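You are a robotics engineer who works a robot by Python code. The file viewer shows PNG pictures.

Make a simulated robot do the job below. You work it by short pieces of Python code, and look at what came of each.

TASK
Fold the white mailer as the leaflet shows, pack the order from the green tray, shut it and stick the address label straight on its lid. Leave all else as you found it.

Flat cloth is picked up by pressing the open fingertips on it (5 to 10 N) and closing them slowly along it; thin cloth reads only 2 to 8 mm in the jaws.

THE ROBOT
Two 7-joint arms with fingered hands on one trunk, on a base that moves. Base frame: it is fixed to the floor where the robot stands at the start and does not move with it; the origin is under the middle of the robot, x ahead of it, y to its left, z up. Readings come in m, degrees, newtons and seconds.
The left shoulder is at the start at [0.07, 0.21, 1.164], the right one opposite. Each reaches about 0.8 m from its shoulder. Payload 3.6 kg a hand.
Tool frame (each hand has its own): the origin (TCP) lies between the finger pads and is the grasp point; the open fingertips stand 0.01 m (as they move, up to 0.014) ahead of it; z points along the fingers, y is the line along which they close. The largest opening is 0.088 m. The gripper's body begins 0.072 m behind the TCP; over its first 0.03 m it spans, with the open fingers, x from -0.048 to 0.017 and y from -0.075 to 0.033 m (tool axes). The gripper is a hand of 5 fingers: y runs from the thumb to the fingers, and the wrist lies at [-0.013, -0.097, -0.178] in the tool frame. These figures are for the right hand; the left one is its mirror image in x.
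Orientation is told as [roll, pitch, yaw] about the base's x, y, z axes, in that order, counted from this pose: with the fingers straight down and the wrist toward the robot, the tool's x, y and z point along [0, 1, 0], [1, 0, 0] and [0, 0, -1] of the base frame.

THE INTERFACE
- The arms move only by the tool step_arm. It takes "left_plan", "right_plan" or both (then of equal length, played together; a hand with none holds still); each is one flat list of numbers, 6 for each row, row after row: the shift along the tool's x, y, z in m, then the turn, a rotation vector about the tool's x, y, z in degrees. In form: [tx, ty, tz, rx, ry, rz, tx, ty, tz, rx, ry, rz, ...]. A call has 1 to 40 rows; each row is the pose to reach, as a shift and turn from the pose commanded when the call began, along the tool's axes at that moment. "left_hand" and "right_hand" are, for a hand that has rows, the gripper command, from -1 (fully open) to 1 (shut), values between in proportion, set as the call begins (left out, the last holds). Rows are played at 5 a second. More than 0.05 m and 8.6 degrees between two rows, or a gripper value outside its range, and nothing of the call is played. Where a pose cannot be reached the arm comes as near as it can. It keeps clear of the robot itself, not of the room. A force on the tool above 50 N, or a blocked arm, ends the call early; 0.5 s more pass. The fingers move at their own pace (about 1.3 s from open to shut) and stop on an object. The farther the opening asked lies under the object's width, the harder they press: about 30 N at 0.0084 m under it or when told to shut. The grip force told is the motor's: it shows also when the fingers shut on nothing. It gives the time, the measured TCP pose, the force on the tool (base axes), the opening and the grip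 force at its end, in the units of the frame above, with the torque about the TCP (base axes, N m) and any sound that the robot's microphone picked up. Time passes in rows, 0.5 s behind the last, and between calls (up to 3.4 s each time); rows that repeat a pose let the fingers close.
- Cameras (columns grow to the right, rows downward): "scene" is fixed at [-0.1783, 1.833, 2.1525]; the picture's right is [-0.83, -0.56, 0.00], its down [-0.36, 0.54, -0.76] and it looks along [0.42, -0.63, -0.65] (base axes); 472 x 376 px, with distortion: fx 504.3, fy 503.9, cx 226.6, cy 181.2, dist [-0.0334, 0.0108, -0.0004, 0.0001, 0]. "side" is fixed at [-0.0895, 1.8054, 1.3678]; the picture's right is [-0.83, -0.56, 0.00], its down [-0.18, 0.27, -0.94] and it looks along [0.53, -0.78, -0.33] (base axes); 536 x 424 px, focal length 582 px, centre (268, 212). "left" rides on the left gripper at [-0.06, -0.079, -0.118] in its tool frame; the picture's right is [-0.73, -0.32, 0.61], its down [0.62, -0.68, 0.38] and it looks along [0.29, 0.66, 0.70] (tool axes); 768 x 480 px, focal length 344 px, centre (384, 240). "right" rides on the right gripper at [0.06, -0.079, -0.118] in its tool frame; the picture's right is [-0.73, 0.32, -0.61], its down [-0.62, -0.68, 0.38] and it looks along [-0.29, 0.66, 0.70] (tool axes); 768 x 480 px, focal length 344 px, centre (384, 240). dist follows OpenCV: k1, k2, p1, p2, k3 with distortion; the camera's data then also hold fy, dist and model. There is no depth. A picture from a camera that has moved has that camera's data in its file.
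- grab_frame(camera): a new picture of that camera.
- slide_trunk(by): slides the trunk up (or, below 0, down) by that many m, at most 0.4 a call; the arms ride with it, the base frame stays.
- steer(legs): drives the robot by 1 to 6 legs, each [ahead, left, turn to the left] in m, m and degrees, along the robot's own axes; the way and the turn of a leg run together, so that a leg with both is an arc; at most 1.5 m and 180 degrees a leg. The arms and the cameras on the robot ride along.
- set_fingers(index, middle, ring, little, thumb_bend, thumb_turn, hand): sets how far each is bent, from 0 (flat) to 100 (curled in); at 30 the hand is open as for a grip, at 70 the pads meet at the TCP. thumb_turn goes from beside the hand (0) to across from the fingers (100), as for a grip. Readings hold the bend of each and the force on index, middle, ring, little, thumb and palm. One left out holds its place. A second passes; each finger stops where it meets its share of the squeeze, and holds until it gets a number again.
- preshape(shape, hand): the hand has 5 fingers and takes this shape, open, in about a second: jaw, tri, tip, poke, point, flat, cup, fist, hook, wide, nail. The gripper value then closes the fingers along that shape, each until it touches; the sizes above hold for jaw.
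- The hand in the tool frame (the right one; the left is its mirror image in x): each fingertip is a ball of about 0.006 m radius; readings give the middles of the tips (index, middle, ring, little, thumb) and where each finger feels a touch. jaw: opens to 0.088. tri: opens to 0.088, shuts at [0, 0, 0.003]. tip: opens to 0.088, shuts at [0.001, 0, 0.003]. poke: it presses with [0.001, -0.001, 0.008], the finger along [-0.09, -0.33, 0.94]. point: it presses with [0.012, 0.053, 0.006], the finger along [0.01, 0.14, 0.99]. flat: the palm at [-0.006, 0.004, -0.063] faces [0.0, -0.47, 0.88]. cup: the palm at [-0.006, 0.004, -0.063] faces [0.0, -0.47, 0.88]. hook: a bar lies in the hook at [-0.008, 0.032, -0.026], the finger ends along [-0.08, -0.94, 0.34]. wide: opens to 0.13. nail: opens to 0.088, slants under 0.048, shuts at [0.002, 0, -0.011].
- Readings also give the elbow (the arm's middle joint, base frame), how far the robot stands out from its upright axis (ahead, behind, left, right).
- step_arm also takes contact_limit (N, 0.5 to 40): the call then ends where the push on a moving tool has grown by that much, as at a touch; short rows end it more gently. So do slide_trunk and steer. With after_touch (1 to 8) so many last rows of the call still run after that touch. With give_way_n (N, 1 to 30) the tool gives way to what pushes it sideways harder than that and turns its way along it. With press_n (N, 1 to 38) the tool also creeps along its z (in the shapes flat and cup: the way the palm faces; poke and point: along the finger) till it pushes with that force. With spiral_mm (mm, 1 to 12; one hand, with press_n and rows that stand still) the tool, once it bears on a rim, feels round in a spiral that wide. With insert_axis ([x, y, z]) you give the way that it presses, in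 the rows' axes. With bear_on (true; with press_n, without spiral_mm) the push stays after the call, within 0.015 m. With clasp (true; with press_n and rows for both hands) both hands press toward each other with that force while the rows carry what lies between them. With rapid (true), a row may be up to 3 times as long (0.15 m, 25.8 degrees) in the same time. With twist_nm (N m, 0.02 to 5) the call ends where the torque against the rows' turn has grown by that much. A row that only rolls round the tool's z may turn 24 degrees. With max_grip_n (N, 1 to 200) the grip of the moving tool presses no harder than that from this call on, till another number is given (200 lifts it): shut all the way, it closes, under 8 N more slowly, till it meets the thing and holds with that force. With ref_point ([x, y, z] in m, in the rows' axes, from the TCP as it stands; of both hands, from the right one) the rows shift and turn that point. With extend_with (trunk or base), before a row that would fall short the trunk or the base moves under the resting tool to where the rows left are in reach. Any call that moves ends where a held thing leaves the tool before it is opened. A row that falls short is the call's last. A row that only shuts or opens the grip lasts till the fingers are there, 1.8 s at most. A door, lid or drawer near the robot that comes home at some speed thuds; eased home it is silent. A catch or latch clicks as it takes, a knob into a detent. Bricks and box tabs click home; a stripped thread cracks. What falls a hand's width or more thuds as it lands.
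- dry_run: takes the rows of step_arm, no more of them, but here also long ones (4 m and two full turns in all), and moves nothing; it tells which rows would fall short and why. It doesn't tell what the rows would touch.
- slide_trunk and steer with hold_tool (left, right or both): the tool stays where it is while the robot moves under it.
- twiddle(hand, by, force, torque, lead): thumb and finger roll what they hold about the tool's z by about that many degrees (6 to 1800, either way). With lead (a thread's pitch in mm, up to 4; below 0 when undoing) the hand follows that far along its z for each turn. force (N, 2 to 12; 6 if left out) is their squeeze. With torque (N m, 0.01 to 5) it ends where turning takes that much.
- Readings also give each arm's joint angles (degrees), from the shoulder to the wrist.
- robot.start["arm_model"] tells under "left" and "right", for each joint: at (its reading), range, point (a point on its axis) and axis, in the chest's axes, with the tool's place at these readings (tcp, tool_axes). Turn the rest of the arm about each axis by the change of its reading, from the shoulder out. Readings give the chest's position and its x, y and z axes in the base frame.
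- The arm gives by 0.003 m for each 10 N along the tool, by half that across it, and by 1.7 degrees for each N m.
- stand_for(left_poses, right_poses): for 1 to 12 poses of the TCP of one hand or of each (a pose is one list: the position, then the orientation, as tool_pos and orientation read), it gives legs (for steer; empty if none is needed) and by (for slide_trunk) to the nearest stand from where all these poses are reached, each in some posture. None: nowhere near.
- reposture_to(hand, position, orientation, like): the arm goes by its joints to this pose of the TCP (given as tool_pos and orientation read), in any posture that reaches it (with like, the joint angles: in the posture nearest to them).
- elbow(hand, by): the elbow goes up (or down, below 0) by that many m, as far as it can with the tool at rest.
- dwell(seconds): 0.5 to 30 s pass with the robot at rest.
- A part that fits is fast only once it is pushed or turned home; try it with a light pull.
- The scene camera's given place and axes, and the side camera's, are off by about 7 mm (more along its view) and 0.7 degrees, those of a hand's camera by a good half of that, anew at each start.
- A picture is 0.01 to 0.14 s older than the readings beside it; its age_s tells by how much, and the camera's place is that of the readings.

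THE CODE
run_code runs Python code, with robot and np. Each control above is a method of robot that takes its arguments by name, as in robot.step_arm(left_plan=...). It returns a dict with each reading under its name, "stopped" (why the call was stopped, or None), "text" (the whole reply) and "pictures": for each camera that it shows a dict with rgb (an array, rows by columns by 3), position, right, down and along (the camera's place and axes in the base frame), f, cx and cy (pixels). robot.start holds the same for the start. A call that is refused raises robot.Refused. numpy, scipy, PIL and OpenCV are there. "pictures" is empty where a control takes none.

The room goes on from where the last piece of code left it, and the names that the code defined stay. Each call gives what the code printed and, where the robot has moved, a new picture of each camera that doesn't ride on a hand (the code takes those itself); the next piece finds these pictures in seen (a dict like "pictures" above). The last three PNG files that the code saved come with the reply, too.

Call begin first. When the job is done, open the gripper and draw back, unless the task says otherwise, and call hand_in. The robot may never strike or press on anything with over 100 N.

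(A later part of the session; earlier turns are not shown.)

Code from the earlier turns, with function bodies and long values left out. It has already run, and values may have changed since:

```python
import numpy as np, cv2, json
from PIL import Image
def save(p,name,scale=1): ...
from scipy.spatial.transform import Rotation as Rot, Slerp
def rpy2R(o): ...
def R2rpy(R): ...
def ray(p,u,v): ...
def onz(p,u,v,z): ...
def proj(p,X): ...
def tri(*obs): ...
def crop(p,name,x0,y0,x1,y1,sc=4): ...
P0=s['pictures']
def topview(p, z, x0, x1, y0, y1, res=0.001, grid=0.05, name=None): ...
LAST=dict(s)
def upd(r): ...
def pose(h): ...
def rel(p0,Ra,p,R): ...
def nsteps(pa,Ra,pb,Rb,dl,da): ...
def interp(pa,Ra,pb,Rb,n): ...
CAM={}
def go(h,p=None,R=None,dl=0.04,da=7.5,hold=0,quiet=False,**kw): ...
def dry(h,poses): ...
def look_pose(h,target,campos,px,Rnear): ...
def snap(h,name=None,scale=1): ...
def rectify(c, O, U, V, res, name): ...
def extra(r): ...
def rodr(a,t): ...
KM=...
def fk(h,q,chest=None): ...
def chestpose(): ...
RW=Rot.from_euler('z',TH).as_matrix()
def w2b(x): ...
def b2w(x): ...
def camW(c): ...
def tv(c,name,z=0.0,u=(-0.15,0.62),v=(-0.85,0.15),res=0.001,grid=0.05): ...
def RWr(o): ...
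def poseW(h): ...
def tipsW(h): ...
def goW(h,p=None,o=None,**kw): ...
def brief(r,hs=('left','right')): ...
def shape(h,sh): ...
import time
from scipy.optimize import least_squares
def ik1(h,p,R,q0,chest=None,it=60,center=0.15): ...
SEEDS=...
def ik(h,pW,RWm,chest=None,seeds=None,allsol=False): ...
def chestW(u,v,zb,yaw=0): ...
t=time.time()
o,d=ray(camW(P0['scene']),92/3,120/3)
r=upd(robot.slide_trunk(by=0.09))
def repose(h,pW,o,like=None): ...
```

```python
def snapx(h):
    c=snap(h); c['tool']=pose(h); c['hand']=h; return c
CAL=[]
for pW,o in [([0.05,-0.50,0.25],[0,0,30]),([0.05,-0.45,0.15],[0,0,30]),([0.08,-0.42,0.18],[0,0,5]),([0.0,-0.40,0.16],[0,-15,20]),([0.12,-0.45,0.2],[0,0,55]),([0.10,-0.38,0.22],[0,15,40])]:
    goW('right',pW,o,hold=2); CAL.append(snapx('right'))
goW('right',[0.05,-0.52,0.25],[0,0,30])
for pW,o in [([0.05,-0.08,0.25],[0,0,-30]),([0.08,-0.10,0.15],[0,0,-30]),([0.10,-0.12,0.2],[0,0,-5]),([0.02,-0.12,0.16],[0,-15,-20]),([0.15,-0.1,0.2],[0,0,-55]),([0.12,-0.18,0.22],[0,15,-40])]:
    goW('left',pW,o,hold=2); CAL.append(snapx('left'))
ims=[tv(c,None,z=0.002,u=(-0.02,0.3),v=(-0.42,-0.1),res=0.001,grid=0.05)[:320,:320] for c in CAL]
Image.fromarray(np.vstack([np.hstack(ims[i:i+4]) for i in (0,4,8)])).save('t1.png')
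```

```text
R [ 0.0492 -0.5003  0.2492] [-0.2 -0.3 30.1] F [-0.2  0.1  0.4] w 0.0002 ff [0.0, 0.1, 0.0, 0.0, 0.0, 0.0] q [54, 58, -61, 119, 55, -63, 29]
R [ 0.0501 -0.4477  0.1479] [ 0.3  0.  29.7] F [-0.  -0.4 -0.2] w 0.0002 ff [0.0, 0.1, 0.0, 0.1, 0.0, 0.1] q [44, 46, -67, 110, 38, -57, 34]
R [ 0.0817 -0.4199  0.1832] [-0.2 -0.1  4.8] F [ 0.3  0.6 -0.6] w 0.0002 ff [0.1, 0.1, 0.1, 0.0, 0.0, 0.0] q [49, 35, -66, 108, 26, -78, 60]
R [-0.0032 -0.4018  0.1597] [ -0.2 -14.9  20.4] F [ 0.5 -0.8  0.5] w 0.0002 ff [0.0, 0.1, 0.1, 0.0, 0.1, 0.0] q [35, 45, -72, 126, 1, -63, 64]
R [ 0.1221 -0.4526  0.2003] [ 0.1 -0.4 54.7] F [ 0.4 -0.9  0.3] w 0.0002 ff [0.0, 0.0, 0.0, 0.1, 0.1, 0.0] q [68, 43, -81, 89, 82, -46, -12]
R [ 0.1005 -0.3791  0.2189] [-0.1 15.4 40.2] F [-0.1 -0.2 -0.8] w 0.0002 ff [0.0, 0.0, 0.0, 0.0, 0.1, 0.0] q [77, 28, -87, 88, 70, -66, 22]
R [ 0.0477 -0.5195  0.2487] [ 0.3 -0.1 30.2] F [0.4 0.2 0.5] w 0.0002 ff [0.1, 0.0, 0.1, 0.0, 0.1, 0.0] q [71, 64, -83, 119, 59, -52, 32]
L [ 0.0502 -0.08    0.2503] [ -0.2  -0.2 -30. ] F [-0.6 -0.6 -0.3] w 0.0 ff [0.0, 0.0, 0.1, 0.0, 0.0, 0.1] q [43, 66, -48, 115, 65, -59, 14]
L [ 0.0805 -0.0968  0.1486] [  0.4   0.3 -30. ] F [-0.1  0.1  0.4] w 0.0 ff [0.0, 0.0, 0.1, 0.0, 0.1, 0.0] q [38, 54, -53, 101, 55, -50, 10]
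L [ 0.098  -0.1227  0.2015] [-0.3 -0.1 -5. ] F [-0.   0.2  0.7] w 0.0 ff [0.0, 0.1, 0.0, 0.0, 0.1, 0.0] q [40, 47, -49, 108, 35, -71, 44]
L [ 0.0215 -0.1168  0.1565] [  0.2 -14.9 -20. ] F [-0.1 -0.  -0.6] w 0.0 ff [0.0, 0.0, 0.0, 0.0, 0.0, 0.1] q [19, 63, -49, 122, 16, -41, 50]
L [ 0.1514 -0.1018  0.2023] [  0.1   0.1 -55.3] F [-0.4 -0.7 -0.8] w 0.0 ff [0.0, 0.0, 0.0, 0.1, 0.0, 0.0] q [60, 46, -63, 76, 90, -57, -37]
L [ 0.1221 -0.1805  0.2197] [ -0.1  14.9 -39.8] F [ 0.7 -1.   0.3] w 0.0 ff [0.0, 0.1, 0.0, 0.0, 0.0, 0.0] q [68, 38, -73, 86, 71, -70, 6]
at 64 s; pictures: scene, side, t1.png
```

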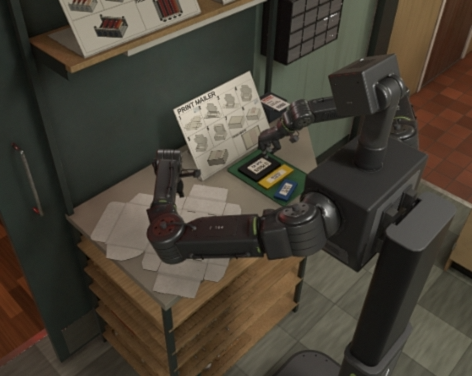

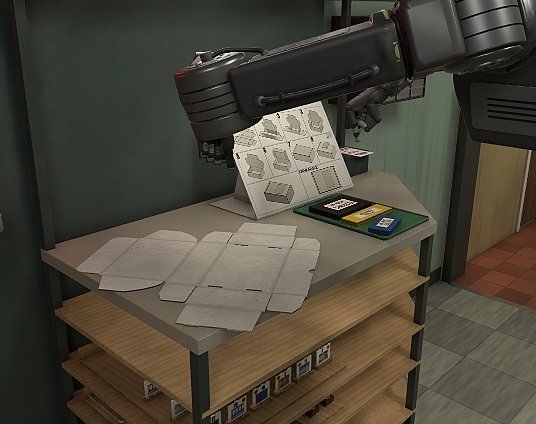

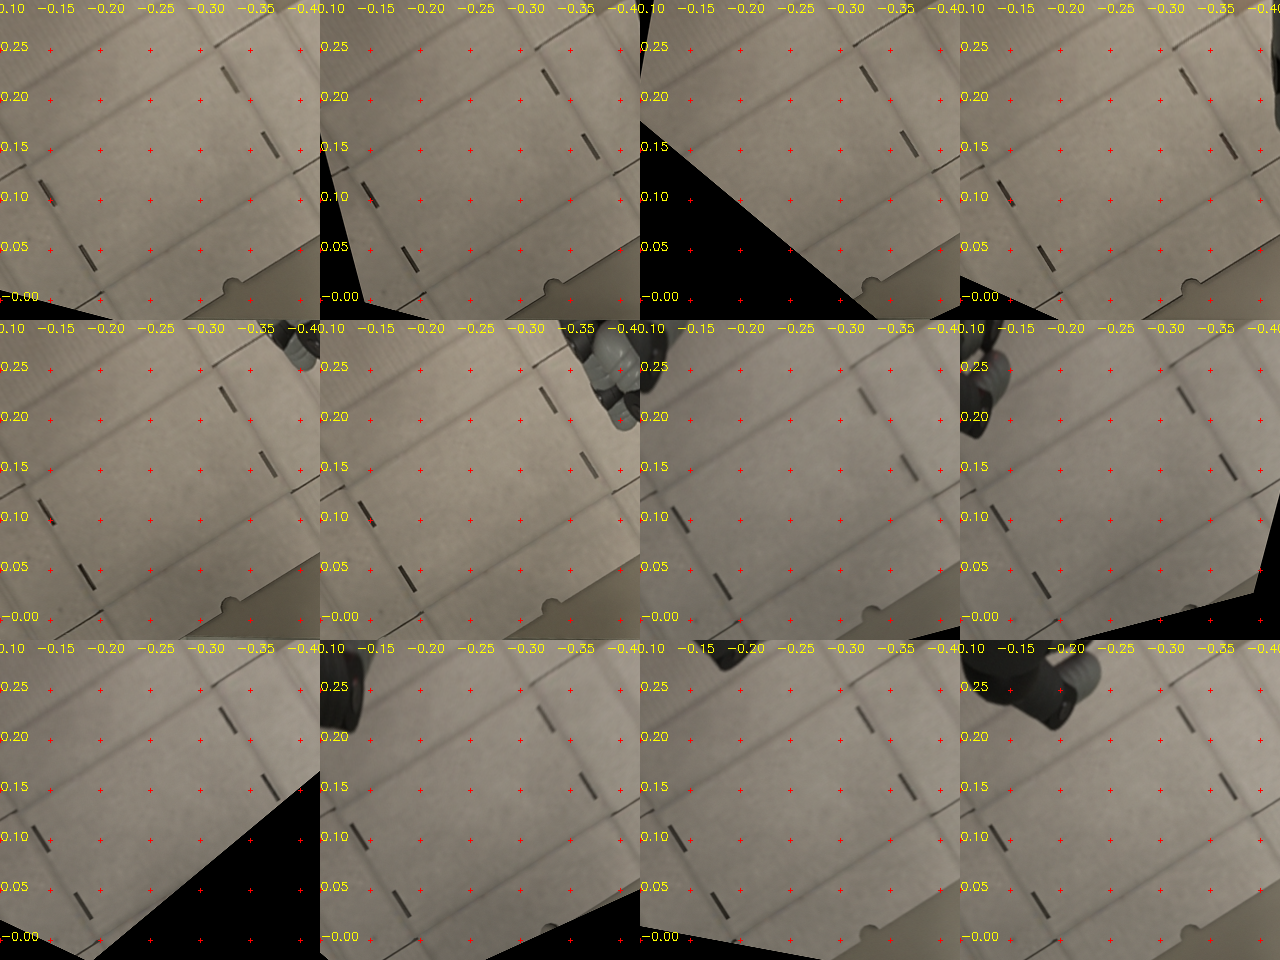

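```python
SL0=np.array([[0.104,-0.144],[0.038,-0.185],[0.22,-0.328],[0.154,-0.369]])
def slotfind(c,uv0,half=0.026):
    res=0.0004
    im=topview(camW(c),0.002,uv0[0]-half,uv0[0]+half,uv0[1]-half,uv0[1]+half,res=res,grid=0).astype(float).mean(2)
    if (im<3).mean()>0.02: return None
    bg=cv2.medianBlur(im.astype(np.uint8),51).astype(float)
    d=cv2.GaussianBlur((bg-im)/bg,(0,0),1.0)
    n,lab,st,cen=cv2.connectedComponentsWithStats((d>0.5*d.max()).astype(np.uint8))
    k=1+np.argmax(st[1:,4]); x,y=cen[k]
    X=np.array([uv0[0]+half-y*res,uv0[1]+half-x*res,0.002])
    return X,proj(camW(c),X)[0]
OBS=[]
for i,c in enumerate(CAL):
    for j in range(4):
        f=slotfind(c,SL0[j])
        if f is not None and np.linalg.norm(f[0][:2]-SL0[j])<0.012: OBS.append((i,j,f[1]))
print(len(OBS))
def corr(c,x):
    d=dict(c); M=np.c_[c['right'],c['down'],c['along']]
    d['position']=c['position']+M@x[:3]; M=M@Rot.from_rotvec(x[3:6]).as_matrix()
    d['right'],d['down'],d['along']=M.T; return d
def resid(x):
    out=[]
    for i,j,uv in OBS:
        c=CAL[i]; cc=corr(c,x[:6] if c['hand']=='left' else x[6:12])
        out+=list(proj(camW(cc),np.r_[x[12+2*j:14+2*j],0.0015])[0]-uv)
    out+=list(x[:3]/0.003*0.7)+list(x[6:9]/0.003*0.7)+list(x[3:6]/0.006*0.7)+list(x[9:12]/0.006*0.7)
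    return np.array(out)
sol=least_squares(resid,np.r_[np.zeros(12),SL0.ravel()],x_scale=0.001)
print(np.sqrt((resid(np.r_[np.zeros(12),sol.x[12:]])[:-12]**2).mean()),np.sqrt((sol.fun[:-12]**2).mean()))
print(sol.x[:6],sol.x[6:12]); SL=sol.x[12:].reshape(4,2); print(SL)
CC={'left':sol.x[:6].copy(),'right':sol.x[6:12].copy()}
ang=np.degrees(np.arctan2(*((SL[0]-SL[1]+SL[2]-SL[3])[::-1]))); ang2=np.degrees(np.arctan2(*((SL[0]-SL[2]+SL[1]-SL[3])[::-1])))-90
print(ang,ang2,SL.mean(0),np.linalg.norm(SL[0]-SL[2]),np.linalg.norm(SL[0]-SL[1]))
```

```text
code20:8: RuntimeWarning: invalid value encountered in divide
  d=cv2.GaussianBlur((bg-im)/bg,(0,0),1.0)
Traceback (most recent call last):
  File "code20", line 16, in <module>
    f=slotfind(c,SL0[j])
  File "code20", line 10, in slotfind
    k=1+np.argmax(st[1:,4]); x,y=cen[k]
        ~~~~~~~~~^^^^^^^^^^
ValueError: attempt to get argmax of an empty sequence
at 64 s; pictures: none, as the robot has not moved
```

```python
def slotfind(c,uv0,half=0.026):
    res=0.0004
    im=topview(camW(c),0.002,uv0[0]-half,uv0[0]+half,uv0[1]-half,uv0[1]+half,res=res,grid=0).astype(float).mean(2)
    if (im<3).mean()>0.0: return None
    bg=cv2.medianBlur(im.astype(np.uint8),51).astype(float)+1e-3
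    d=cv2.GaussianBlur((bg-im)/bg,(0,0),1.0)
    n,lab,st,cen=cv2.connectedComponentsWithStats((d>0.5*d.max()).astype(np.uint8))
    k=1+np.argmax(st[1:,4]); x,y=cen[k]
    X=np.array([uv0[0]+half-y*res,uv0[1]+half-x*res,0.002])
    return X,proj(camW(c),X)[0]
OBS=[]
for i,c in enumerate(CAL):
    for j in range(4):
        f=slotfind(c,SL0[j])
        if f is not None and np.linalg.norm(f[0][:2]-SL0[j])<0.012: OBS.append((i,j,f[1]))
print(len(OBS))
def corr(c,x):
    d=dict(c); M=np.c_[c['right'],c['down'],c['along']]
    d['position']=c['position']+M@x[:3]; M=M@Rot.from_rotvec(x[3:6]).as_matrix()
    d['right'],d['down'],d['along']=M.T; return d
def resid(x):
    out=[]
    for i,j,uv in OBS:
        c=CAL[i]; cc=corr(c,x[:6] if c['hand']=='left' else x[6:12])
        out+=list(proj(camW(cc),np.r_[x[12+2*j:14+2*j],0.0015])[0]-uv)
    out+=list(x[:3]/0.003*0.7)+list(x[6:9]/0.003*0.7)+list(x[3:6]/0.006*0.7)+list(x[9:12]/0.006*0.7)
    return np.array(out)
sol=least_squares(resid,np.r_[np.zeros(12),SL0.ravel()],x_scale=0.001)
print(np.sqrt((resid(np.r_[np.zeros(12),sol.x[12:]])[:-12]**2).mean()),np.sqrt((sol.fun[:-12]**2).mean()))
print(sol.x[:6],sol.x[6:12]); SL=sol.x[12:].reshape(4,2); print(SL)
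CC={'left':sol.x[:6].copy(),'right':sol.x[6:12].copy()}
ang=np.degrees(np.arctan2(*((SL[0]-SL[1]+SL[2]-SL[3])[::-1]))); ang2=np.degrees(np.arctan2(*((SL[0]-SL[2]+SL[1]-SL[3])[::-1])))-90
print(ang,ang2,SL.mean(0),np.linalg.norm(SL[0]-SL[2]),np.linalg.norm(SL[0]-SL[1]))
```

```text
44
3.5669468964144664 0.6048729818063966
[ 0.003  -0.0002  0.0038  0.0004 -0.0098 -0.001 ] [ 0.0014 -0.0009 -0.009   0.0051  0.0008 -0.0063]
[[ 0.1045 -0.1395]
 [ 0.0381 -0.1817]
 [ 0.2228 -0.3248]
 [ 0.1564 -0.3667]]
32.3678111377153 32.56298077342646 [ 0.1304 -0.2532] 0.21985570011722994 0.078661540668742
at 64 s; pictures: none, as the robot has not moved
```

```python
def snap(h,name=None,scale=1):
    p=robot.grab_frame(camera=h)['pictures'][h]
    if h in CC: p=corr(p,CC[h])
    if name: save(p,name,scale)
    return p
BOX=dict(c=np.array([0.1304,-0.2532,0.0]),yaw=32.5)
def Rz(d): return Rot.from_euler('z',d,degrees=True).as_matrix()
def B2W(x): return np.array(x,float)@Rz(BOX['yaw']).T+BOX['c']
def W2B(x): return (np.array(x,float)-BOX['c'])@Rz(BOX['yaw'])
def camB(c):
    d=camW(c); d['position']=W2B(d['position'])
    for k in('right','down','along'): d[k]=Rz(BOX['yaw']).T@d[k]
    return d
def tvB(c,name,z=0.002,a=(-0.17,0.39),b=(-0.29,0.29),res=0.0005,grid=0.05):
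    return topview(camB(c),z,a[0],a[1],b[0],b[1],res=res,grid=grid,name=name)
tvB(corr(CAL[0],CC['right']),'t1.png'); tvB(corr(CAL[6],CC['left']),'t2.png');
```

```text
at 64 s; pictures: t1.png, t2.png
```

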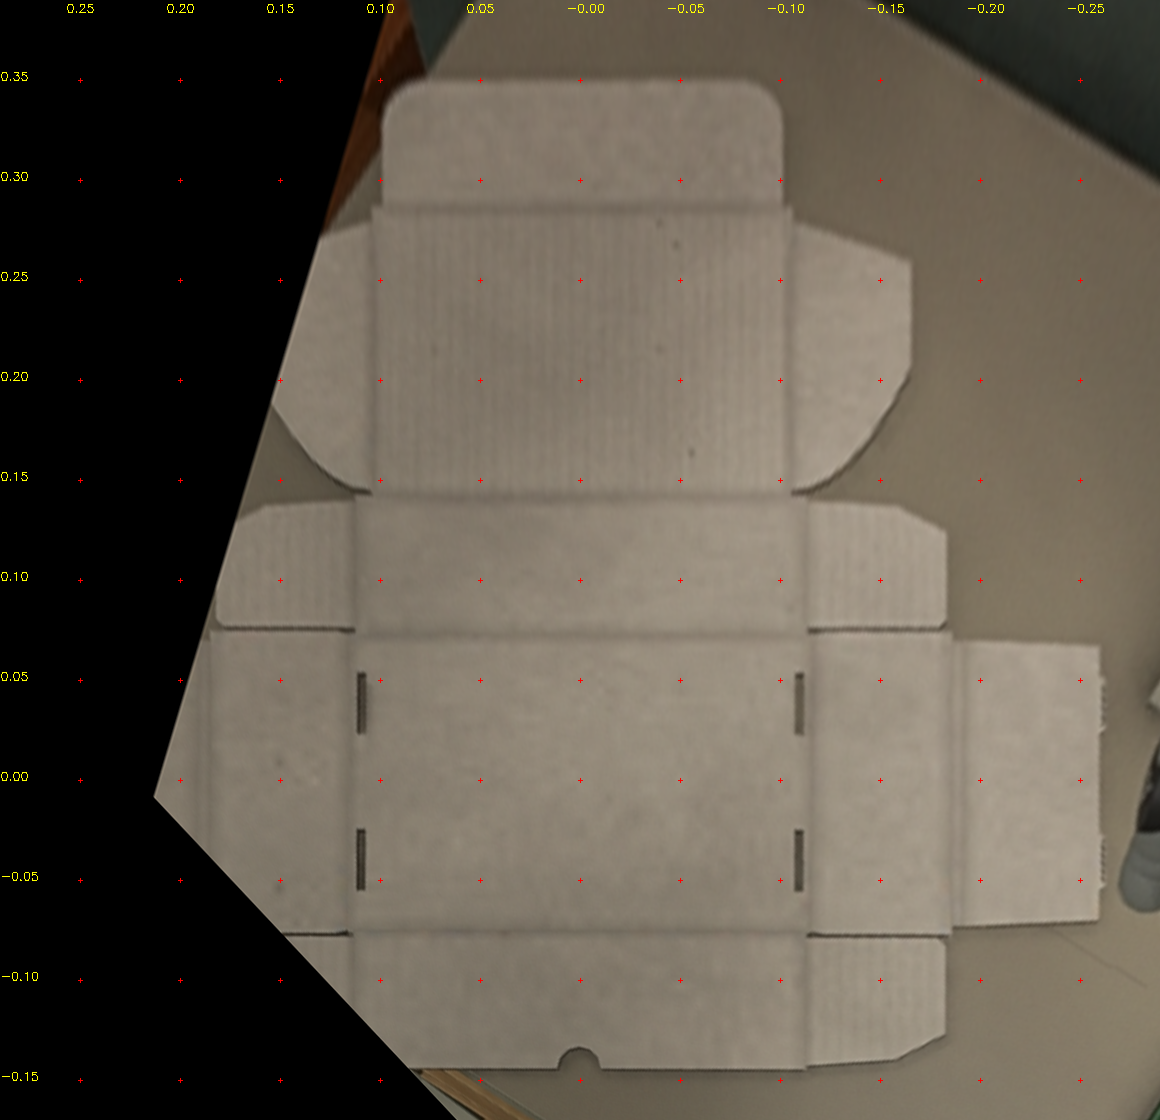

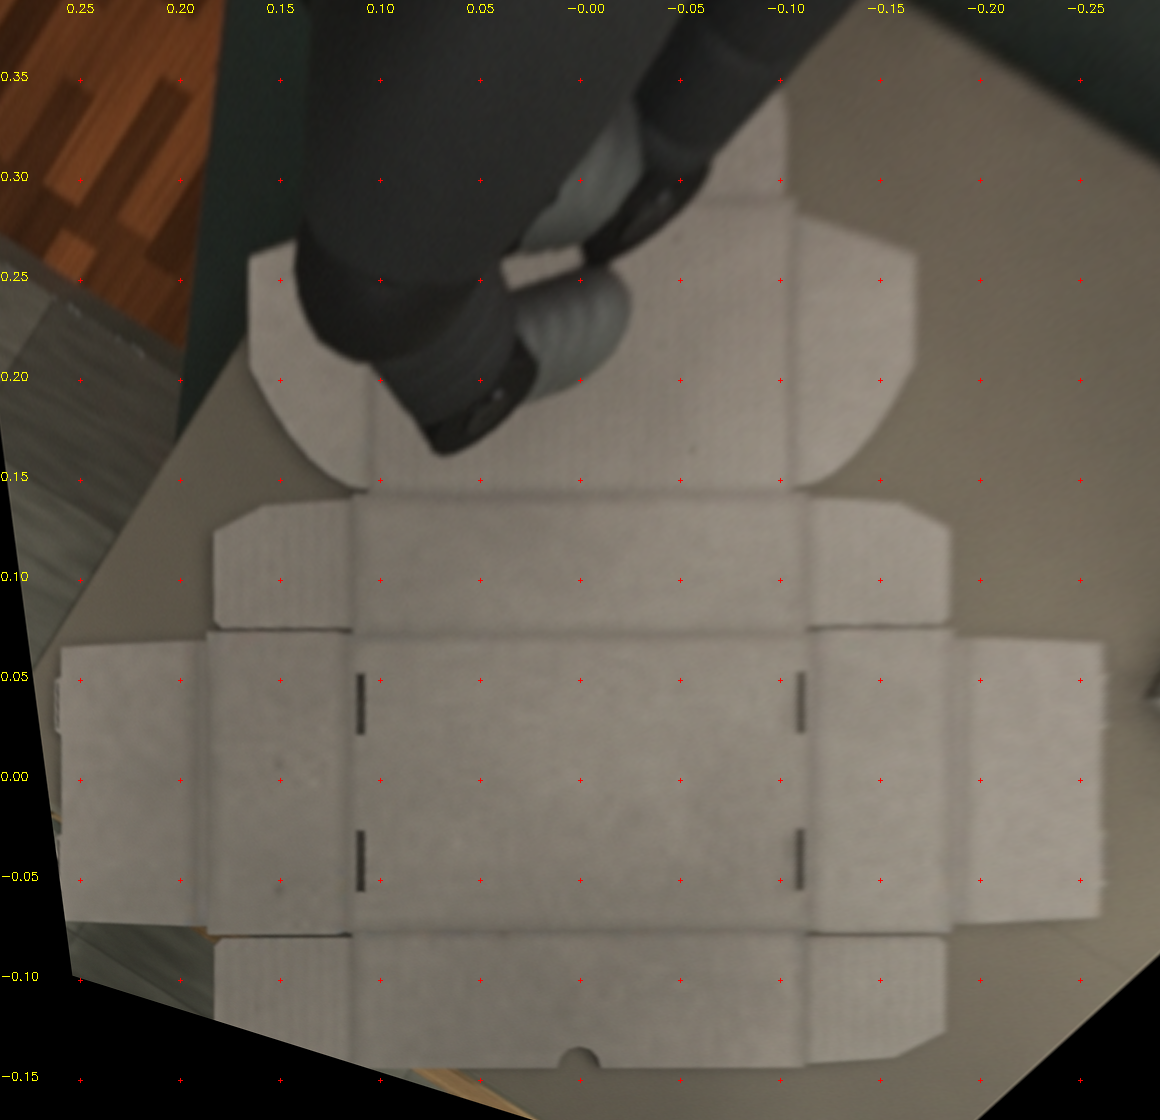

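```python
goW('left',[0.0,0.0,0.25],[0,0,-20],hold=2)
cL=snap('left'); tv(cL,'t1.png',u=(-0.1,0.3),v=(-0.35,0.1),res=0.0005)
shape('right','jaw')
goW('right',B2W([0,-0.03,0.04]),[0,0,60])
r=goW('right',B2W([0,-0.03,0.0]),dl=0.004,contact_limit=3); print(tipsW('right'))
```

```text
L [0.0005 0.0003 0.2502] [  0.1  -0.1 -19.8] F [-0.7 -0.6 -1.1] w 0.0 ff [0.1, 0.1, 0.0, 0.0, 0.0, 0.0] q [52, 87, -66, 122, 67, -44, 23]
right jaw [32.0, 35.0, 37.0, 41.0, 16.0, 99.0] [[0.0038, 0.0466, 0.0028], [-0.0088, 0.0442, 0.0039], [-0.0234, 0.0412, 0.0019], [-0.0373, 0.0398, -0.0118], [-0.0003, -0.0485, 0.0022]]
R [ 0.1503 -0.2776  0.038 ] [ 0.   0.  59.7] F [-0.1 -0.4  0.5] w 0.0877 ff [0.0, 0.1, 0.0, 0.0, 0.0, 0.1] q [57, -1, -83, 31, 90, -34, -41]
R [ 0.1464 -0.2778  0.0116] [-0.2 -0.3 59.6] F [-0.3 -0.1  2.8] w 0.0874 ff [0.0, 2.8, 0.1, 0.0, 0.1, 0.0] q [55, -9, -79, 15, 100, -33, -57]
  >> right hand out of reach, approached as far as the arm can: row 9 (row 9: the arm is stretched; short by 0.004 m and 0.0 degrees)
  >> stopped in row 9 (right hand): the force on the tool changed by as much as was asked; the commanded pose now lies on the row's line, as far along as the tool got
[[ 0.1676 -0.2315  0.0103]
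 [ 0.1806 -0.2387  0.0091]
 [ 0.1917 -0.2466  0.0112]
 [ 0.2012 -0.2549  0.0282]
 [ 0.1211 -0.3212  0.0103]]
at 71 s; pictures: scene, side, t1.png
```

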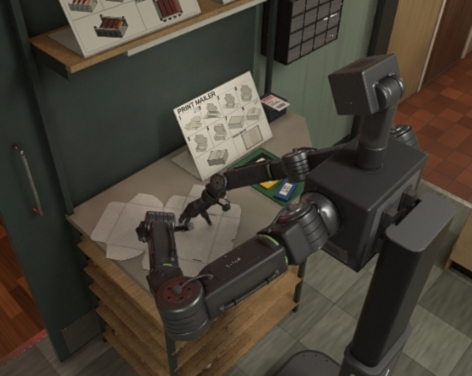

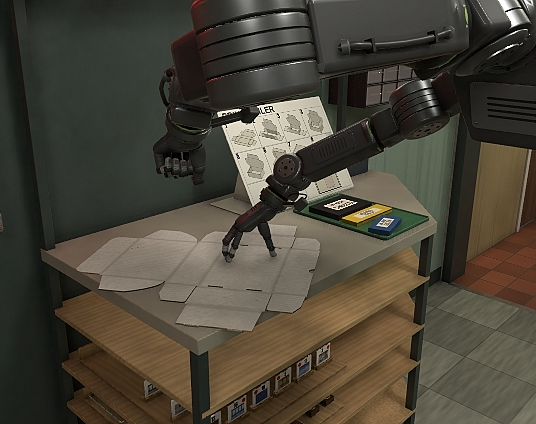

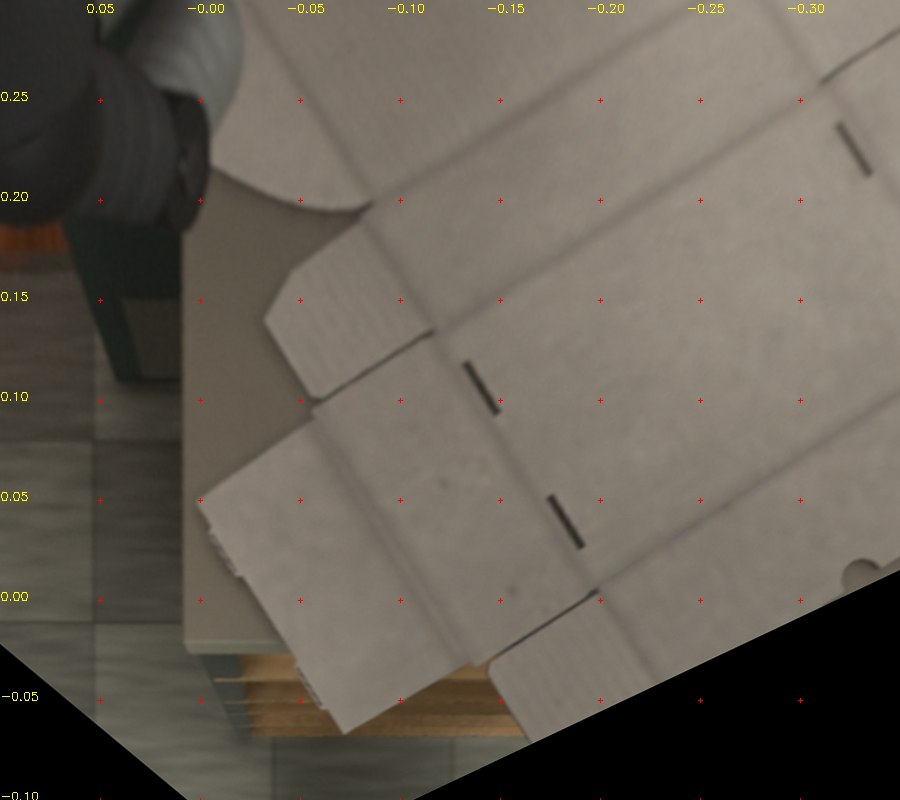

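```python
goW('right',B2W([0,-0.03,0.12]),[0,0,55])
for st in [(-0.44,-0.15,1.25),(-0.40,-0.15,1.28),(-0.40,-0.10,1.25),(-0.40,-0.18,1.22)]:
    ch=chestW(*st); print(st)
    for pW,o in [([0.146,-0.278,0.01],[0,0,70]),([0.07,-0.13,0.01],[0,0,37.5])]:
        print('   ',ik('right',pW,rpy2R(o),ch,seeds=[[50,30,-70,80,60,-40,0]]))
```

```text
R [ 0.1463 -0.2779  0.1185] [ 0.2  0.3 55.3] F [ 0.  -0.2  0.6] w 0.0873 ff [0.1, 0.1, 0.0, 0.0, 0.0, 0.0] q [67, 11, -92, 60, 77, -37, -6]
(-0.44, -0.15, 1.25)
    (np.float64(32.7), [62, 31, -80, 63, 100, -48, -53], array([-0.13, -0.5 ,  0.27]))
    (np.float64(28.9), [56, 24, -85, 92, 36, -52, 40], array([-0.13, -0.46,  0.24]))
(-0.4, -0.15, 1.28)
    (np.float64(37.4), [56, 36, -80, 72, 95, -44, -48], array([-0.11, -0.52,  0.29]))
    (np.float64(27.3), [49, 25, -83, 96, 27, -54, 43], array([-0.11, -0.46,  0.24]))
(-0.4, -0.1, 1.25)
    (np.float64(34.1), [58, 43, -79, 76, 100, -47, -52], array([-0.12, -0.5 ,  0.28]))
    (np.float64(27.4), [52, 35, -83, 105, 32, -54, 42], array([-0.12, -0.46,  0.24]))
(-0.4, -0.18, 1.22)
    (np.float64(35.3), [64, 37, -83, 81, 92, -46, -36], array([-0.1 , -0.55,  0.26]))
    (np.float64(22.6), [63, 22, -92, 101, 34, -58, 53], array([-0.07, -0.48,  0.23]))
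at 73 s; pictures: scene, side
```

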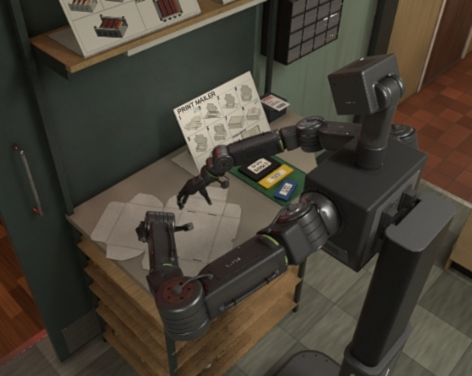

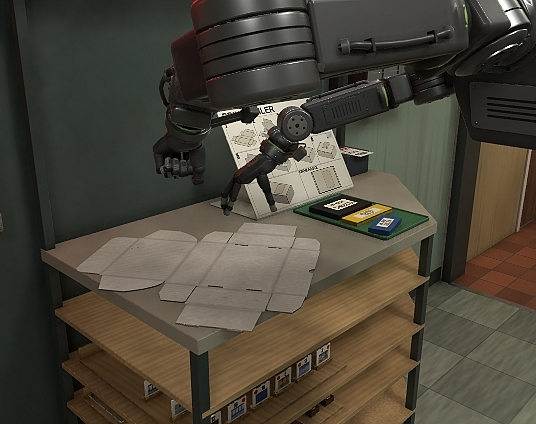

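```python
def baseW():
    x,y,hd=LAST['robot x, y, heading']; p=b2w([x,y,0]); return p[0],p[1],hd+10
def drive(u,v,yaw=0,**kw):
    u0,v0,y0=baseW(); d=Rz(-y0)@np.array([u-u0,v-v0,0]); legs=[]
    if np.hypot(d[0],d[1])>0.004: legs.append([float(d[0]),float(d[1]),0])
    if abs(yaw-y0)>0.7: legs.append([0,0,float(yaw-y0)])
    r=upd(robot.steer(legs=legs,**kw)); print('base',np.round(baseW(),3),extra(r)); return r
def trunk(z,**kw):
    r=upd(robot.slide_trunk(by=float(z-LAST['chest position'][2]),**kw)); print('chest z',r['chest position'][2],extra(r)); return r
goW('right',[0.12,-0.42,0.18],[0,0,65])
drive(-0.42,-0.14); trunk(1.27)
goW('right',B2W([0,-0.03,0.10]),[0,0,70],hold=2)
cR=snap('right'); 
for j in range(4):
    f=slotfind(cR,SL[j]); print(None if f is None else f[0][:2]-SL[j])
save(cR,'r.png')
```

```text
R [ 0.1168 -0.422   0.1818] [-0.3 -0.1 64.9] F [-0.4  0.   0.4] w 0.0873 ff [0.0, 0.1, 0.0, 0.0, 0.0, 0.0] q [69, 38, -85, 84, 89, -45, -26]
base [-0.419 -0.138  0.1  ] []
chest z 1.2705 []
R [ 0.1473 -0.2783  0.0997] [ 0.1 -0.1 70.1] F [-0.2 -0.2 -0.8] w 0.0873 ff [0.0, 0.0, 0.0, 0.0, 0.1, 0.0] q [68, 42, -81, 81, 98, -51, -41]
[ 0.0012 -0.002 ]
[ 0.0011 -0.0019]
[ 0.0011 -0.0024]
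None
at 79 s; pictures: scene, side, r.png
```

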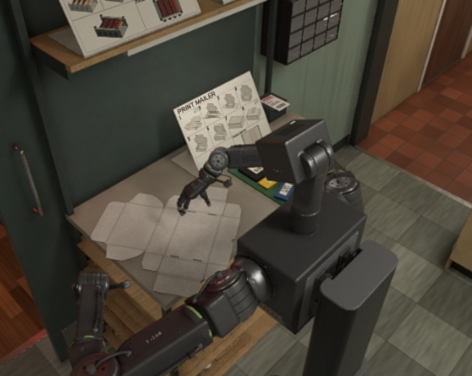

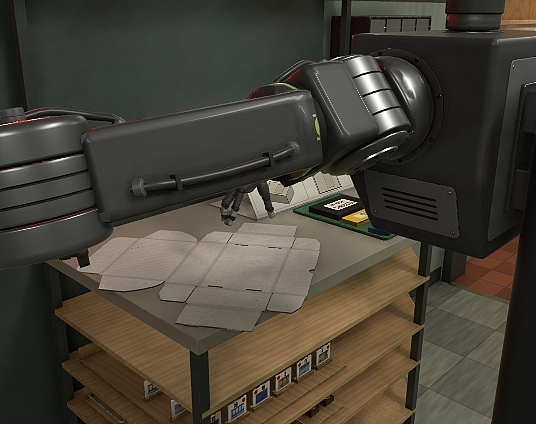

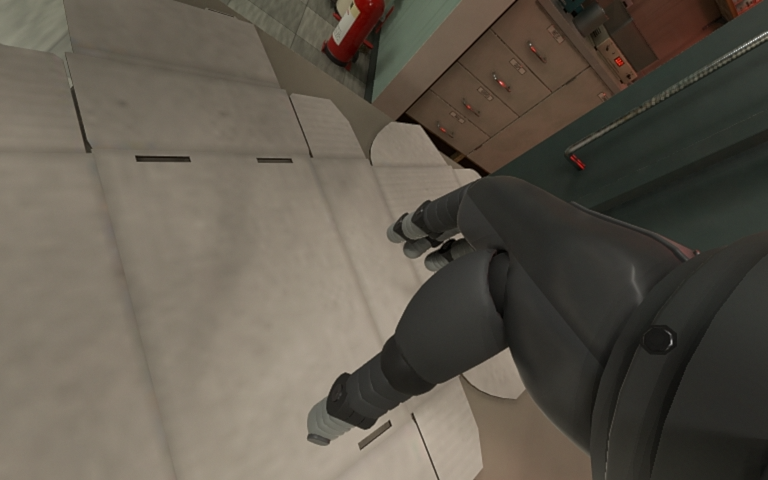

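```python
goW('right',B2W([0,-0.03,0.022]),[0,0,70])
r=goW('right',B2W([0,-0.03,0.0]),dl=0.003,contact_limit=3)
r=goW('right',hold=5,press_n=7)
p0,Ra=poseW('right')
goW('right',[0.067,-0.087-0.03,p0[2]],[0,0,37.5],dl=0.008,da=1.5,press_n=7)
p0,Ra=poseW('right')
goW('right',p0+[0,-0.05,0.16],hold=2)
cR=snap('right','r.png'); tv(cR,'t1.png',z=0.003,u=(-0.12,0.45),v=(-0.4,0.2),res=0.0007);
```

```text
R [ 0.1418 -0.2793  0.0213] [ 0.1 -0.1 70.1] F [-0.1  0.5  0. ] w 0.0873 ff [0.0, 0.0, 0.0, 0.0, 0.0, 0.0] q [60, 38, -82, 72, 100, -44, -50]
R [ 0.1475 -0.2789  0.0118] [ 0.1 -0.3 70. ] F [ 0.3 -0.   0.6] w 0.0879 ff [0.0, 0.9, 0.0, 0.1, 0.1, 0.1] q [60, 36, -82, 69, 100, -45, -52]
  >> stopped in row 6 (right hand): the force on the tool changed by as much as was asked; the commanded pose now lies on the row's line, as far along as the tool got
R [ 0.1484 -0.2791  0.0112] [ 0.  -0.8 69.9] F [ 0.8 -0.9  6.4] w 0.088 ff [0.1, 6.5, 0.0, 0.0, 0.1, 0.0] q [59, 36, -81, 69, 101, -44, -53]
R [ 0.0662 -0.1189  0.012 ] [-0.7 -0.1 37.5] F [ 1.2 -2.2  7. ] w 0.0879 ff [0.0, 6.5, 0.0, 0.0, 0.0, 0.0] q [50, 25, -82, 96, 28, -55, 42]
R [ 0.0688 -0.1678  0.1667] [-0.7  0.9 37.6] F [ 0.9  0.2 -0.2] w 0.0876 ff [0.1, 0.1, 0.1, 0.0, 0.1, 0.1] q [64, 36, -73, 115, 48, -71, 39]
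at 90 s; pictures: scene, side, r.png, t1.png
```

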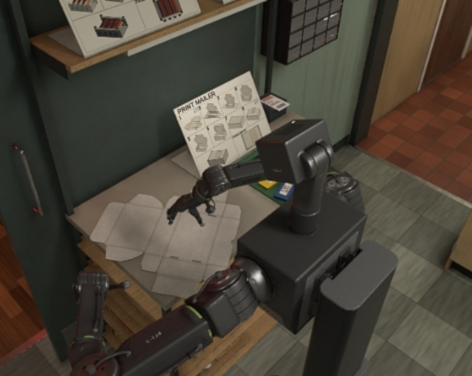

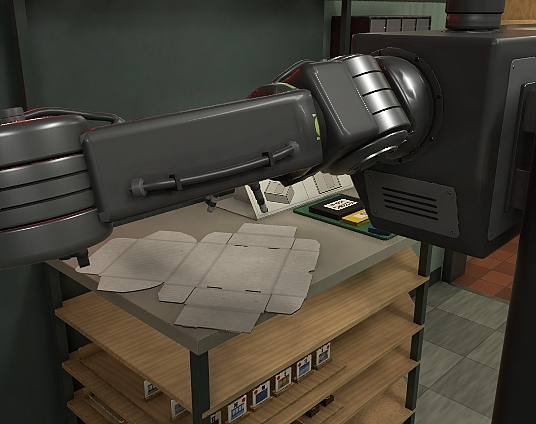

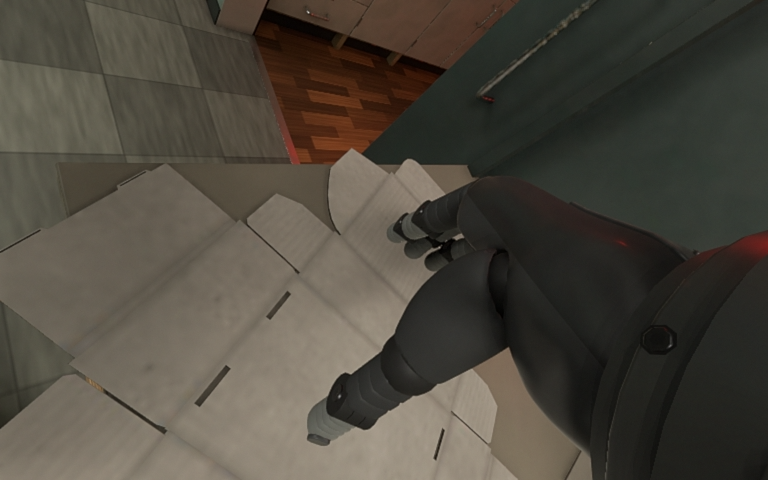

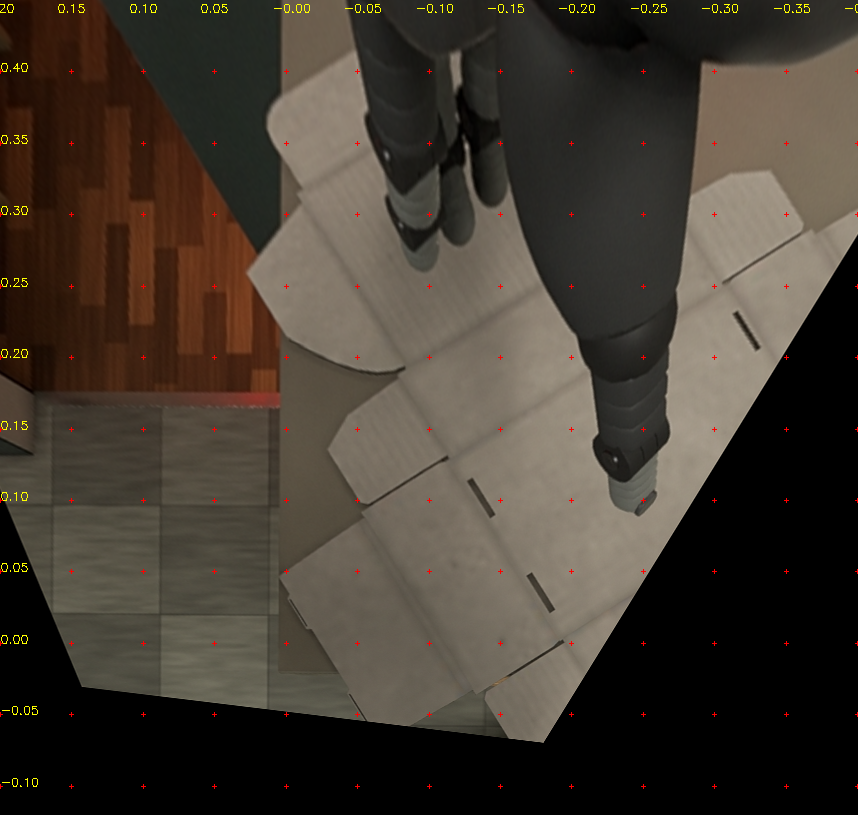

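```python
goW('right',[0.10,-0.30,0.20],[0,0,20])
pR,RR=poseW('right')
tgt=pR+RR@np.array([0,0.01,-0.04])
campos=tgt+RR@np.array([0.24,0,0.0])
cp,cR_=CAM['left']
p,R=look_pose('left',w2b(tgt),w2b(campos),(560,200),RWr([0,-20,-50]))
print(b2w(p),R2rpy(RW.T@R),ik('left',b2w(p),RW.T@R,seeds=[LAST['left_joint angles']]))
```

```text
R [ 0.0988 -0.3003  0.2009] [ 0.4  0.2 19.8] F [-0.   0.1  0.3] w 0.0876 ff [0.0, 0.1, 0.0, 0.1, 0.0, 0.1] q [64, 54, -66, 118, 54, -70, 43]
[ 0.1453 -0.1692  0.2365] [-17.8006 -56.1433 -47.2312] (np.float64(49.9), [66, 39, -87, 94, 53, 16, 26], array([-0.11,  0.24,  0.31]))
at 91 s; pictures: scene, side
```

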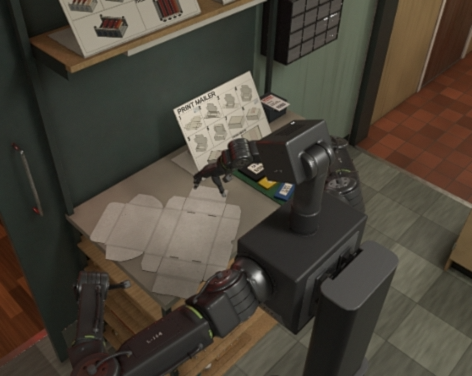

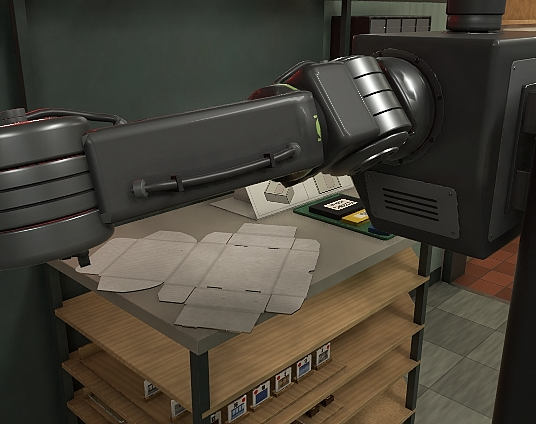

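```python
go('left',p,R,hold=2)
def toolview(c,h,x=0.005):
    p,R=pose(h); ys=np.arange(-0.13,0.13,0.0006); zs=np.arange(-0.17,0.04,0.0006)
    Y,Z=np.meshgrid(ys,zs); P=np.c_[np.full(Y.size,x),Y.ravel(),Z.ravel()]@R.T+p
    uv=proj(c,P).reshape(Y.shape+(2,)).astype(np.float32)
    im=cv2.remap(c['rgb'],uv[...,0],uv[...,1],cv2.INTER_CUBIC); im=np.clip(255*(im/255.)**0.6,0,255).astype(np.uint8)
    for y in np.arange(-0.1,0.11,0.05):
        for z in np.arange(-0.15,0.03,0.05): cv2.drawMarker(im,(int((y+0.13)/0.0006),int((z+0.17)/0.0006)),(255,0,0),cv2.MARKER_CROSS,9 if abs(y)+abs(z)<1e-6 else 4,1)
    return im
ims=[];SH={}
for sh in ['jaw','wide','point','flat','poke','tip','nail','hook','cup']:
    shape('right',sh); r=upd(robot.dwell(seconds=0.7)); SH[sh]=(r['right_bend'],r['right_fingertips']); print('   ',SH[sh])
    im=toolview(snap('left'),'right'); cv2.putText(im,sh,(5,20),0,0.7,(255,255,0),2); ims.append(im)
Image.fromarray(np.vstack([np.hstack(ims[i:i+3]) for i in (0,3,6)])).save('t1.png')
```

```text
L [ 0.1453 -0.1726  0.2346] [-17.4 -56.2 -47.7] F [ 0.7 -0.3  0.3] w 0.0 ff [0.0, 0.0, 0.0, 0.1, 0.1, 0.1] q [68, 38, -91, 94, 60, 18, 20]
right jaw [30.0, 30.0, 30.0, 30.0, 30.0, 97.0] [[0.0051, 0.0507, 0.0015], [-0.0091, 0.0499, 0.003], [-0.0233, 0.0498, 0.0007], [-0.0358, 0.0476, -0.0162], [-0.0002, -0.0502, 0.001]]
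    ([30.0, 30.0, 30.0, 30.0, 30.0, 97.0], [[0.0051, 0.0507, 0.0015], [-0.0091, 0.0499, 0.003], [-0.0233, 0.0498, 0.0007], [-0.0358, 0.0476, -0.0162], [-0.0002, -0.0502, 0.001]])
right wide [13.0, 16.0, 13.0, 5.0, 0.0, 100.0] [[0.0044, 0.0701, -0.0095], [-0.0091, 0.0696, -0.0101], [-0.0225, 0.0696, -0.0129], [-0.0381, 0.0627, -0.0274], [-0.0015, -0.0701, -0.0122]]
    ([13.0, 15.0, 12.0, 0.0, 0.0, 100.0], [[0.0048, 0.0702, -0.0131], [-0.0095, 0.0709, -0.0108], [-0.0223, 0.0709, -0.0142], [-0.0384, 0.0641, -0.0297], [0.0006, -0.0703, -0.0134]])
right point [29.0, 98.0, 97.0, 94.0, 98.0, 59.0] [[0.0111, 0.0536, -0.0007], [-0.0091, -0.0057, -0.0451], [-0.0206, -0.0076, -0.0489], [-0.0312, -0.0086, -0.0487], [0.016, 0.0268, -0.0232]]
    ([29.0, 100.0, 100.0, 99.0, 98.0, 87.0], [[0.0101, 0.0531, -0.0003], [-0.0084, -0.0058, -0.0482], [-0.0207, -0.009, -0.0532], [-0.0312, -0.0095, -0.0546], [0.0147, 0.0261, -0.0229]])
right flat [3.0, 3.0, 10.0, 17.0, 33.0, 12.0] [[0.0086, 0.0773, -0.018], [-0.0082, 0.0864, -0.0131], [-0.0269, 0.073, -0.0119], [-0.0456, 0.0563, -0.0235], [0.0364, 0.0474, -0.0405]]
    ([0.0, 0.0, 1.0, 0.0, 32.0, 0.0], [[0.0099, 0.0819, -0.0214], [-0.0096, 0.0905, -0.0156], [-0.0271, 0.0811, -0.0204], [-0.046, 0.0633, -0.0297], [0.0339, 0.0476, -0.0405]])
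right poke [67.0, 89.0, 92.0, 91.0, 100.0, 93.0] [[0.0033, 0.0052, 0.0043], [-0.0087, -0.0024, -0.0337], [-0.0213, -0.0061, -0.0424], [-0.033, -0.0078, -0.0464], [0.0098, 0.0019, -0.0324]]
    ([71.0, 93.0, 95.0, 96.0, 100.0, 100.0], [[0.002, -0.0018, 0.0021], [-0.0066, -0.0037, -0.0399], [-0.0208, -0.0064, -0.0456], [-0.0314, -0.0068, -0.0516], [0.0054, -0.0033, -0.0341]])
right tip [33.0, 93.0, 95.0, 96.0, 34.0, 98.0] [[0.0001, 0.0455, 0.0032], [-0.0066, -0.0037, -0.0399], [-0.0208, -0.0064, -0.0456], [-0.0314, -0.0068, -0.0516], [-0.0001, -0.048, 0.002]]
    ([33.0, 93.0, 95.0, 96.0, 34.0, 98.0], [[0.0001, 0.0455, 0.0032], [-0.0066, -0.0037, -0.0399], [-0.0208, -0.0064, -0.0456], [-0.0301, -0.0068, -0.0519], [0.0002, -0.0506, 0.0011]])
right nail [33.0, 93.0, 95.0, 96.0, 34.0, 98.0] [[0.0001, 0.0455, 0.0032], [-0.0066, -0.0037, -0.0399], [-0.0208, -0.0064, -0.0456], [-0.0301, -0.0068, -0.0519], [0.0002, -0.0506, 0.0011]]
    ([33.0, 93.0, 95.0, 96.0, 34.0, 98.0], [[0.0001, 0.0455, 0.0032], [-0.0066, -0.0037, -0.0399], [-0.0208, -0.0064, -0.0456], [-0.0301, -0.0068, -0.0519], [0.0002, -0.0506, 0.0011]])
right hook [56.0, 50.0, 54.0, 61.0, 75.0, 14.0] [[0.007, 0.0298, -0.0121], [-0.0088, 0.033, -0.0074], [-0.0234, 0.0293, -0.0118], [-0.0409, 0.0227, -0.0241], [0.0413, 0.0426, -0.0351]]
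    ([59.0, 53.0, 58.0, 67.0, 76.0, 14.0], [[0.0063, 0.028, -0.0137], [-0.0094, 0.0314, -0.0091], [-0.0232, 0.0261, -0.0128], [-0.0396, 0.0186, -0.0264], [0.0405, 0.041, -0.0355]])
right cup [0.0, 0.0, 0.0, 3.0, 33.0, 22.0] [[0.0165, 0.0818, -0.0207], [-0.0083, 0.089, -0.0161], [-0.0302, 0.0817, -0.0205], [-0.0516, 0.0605, -0.0295], [0.0458, 0.0352, -0.0296]]
    ([0.0, 0.0, 0.0, 0.0, 77.0, 25.0], [[0.0155, 0.0834, -0.0237], [-0.0082, 0.092, -0.0205], [-0.0331, 0.0849, -0.0239], [-0.0542, 0.0638, -0.0333], [0.0452, 0.0343, -0.029]])
at 112 s; pictures: scene, side, t1.png
```

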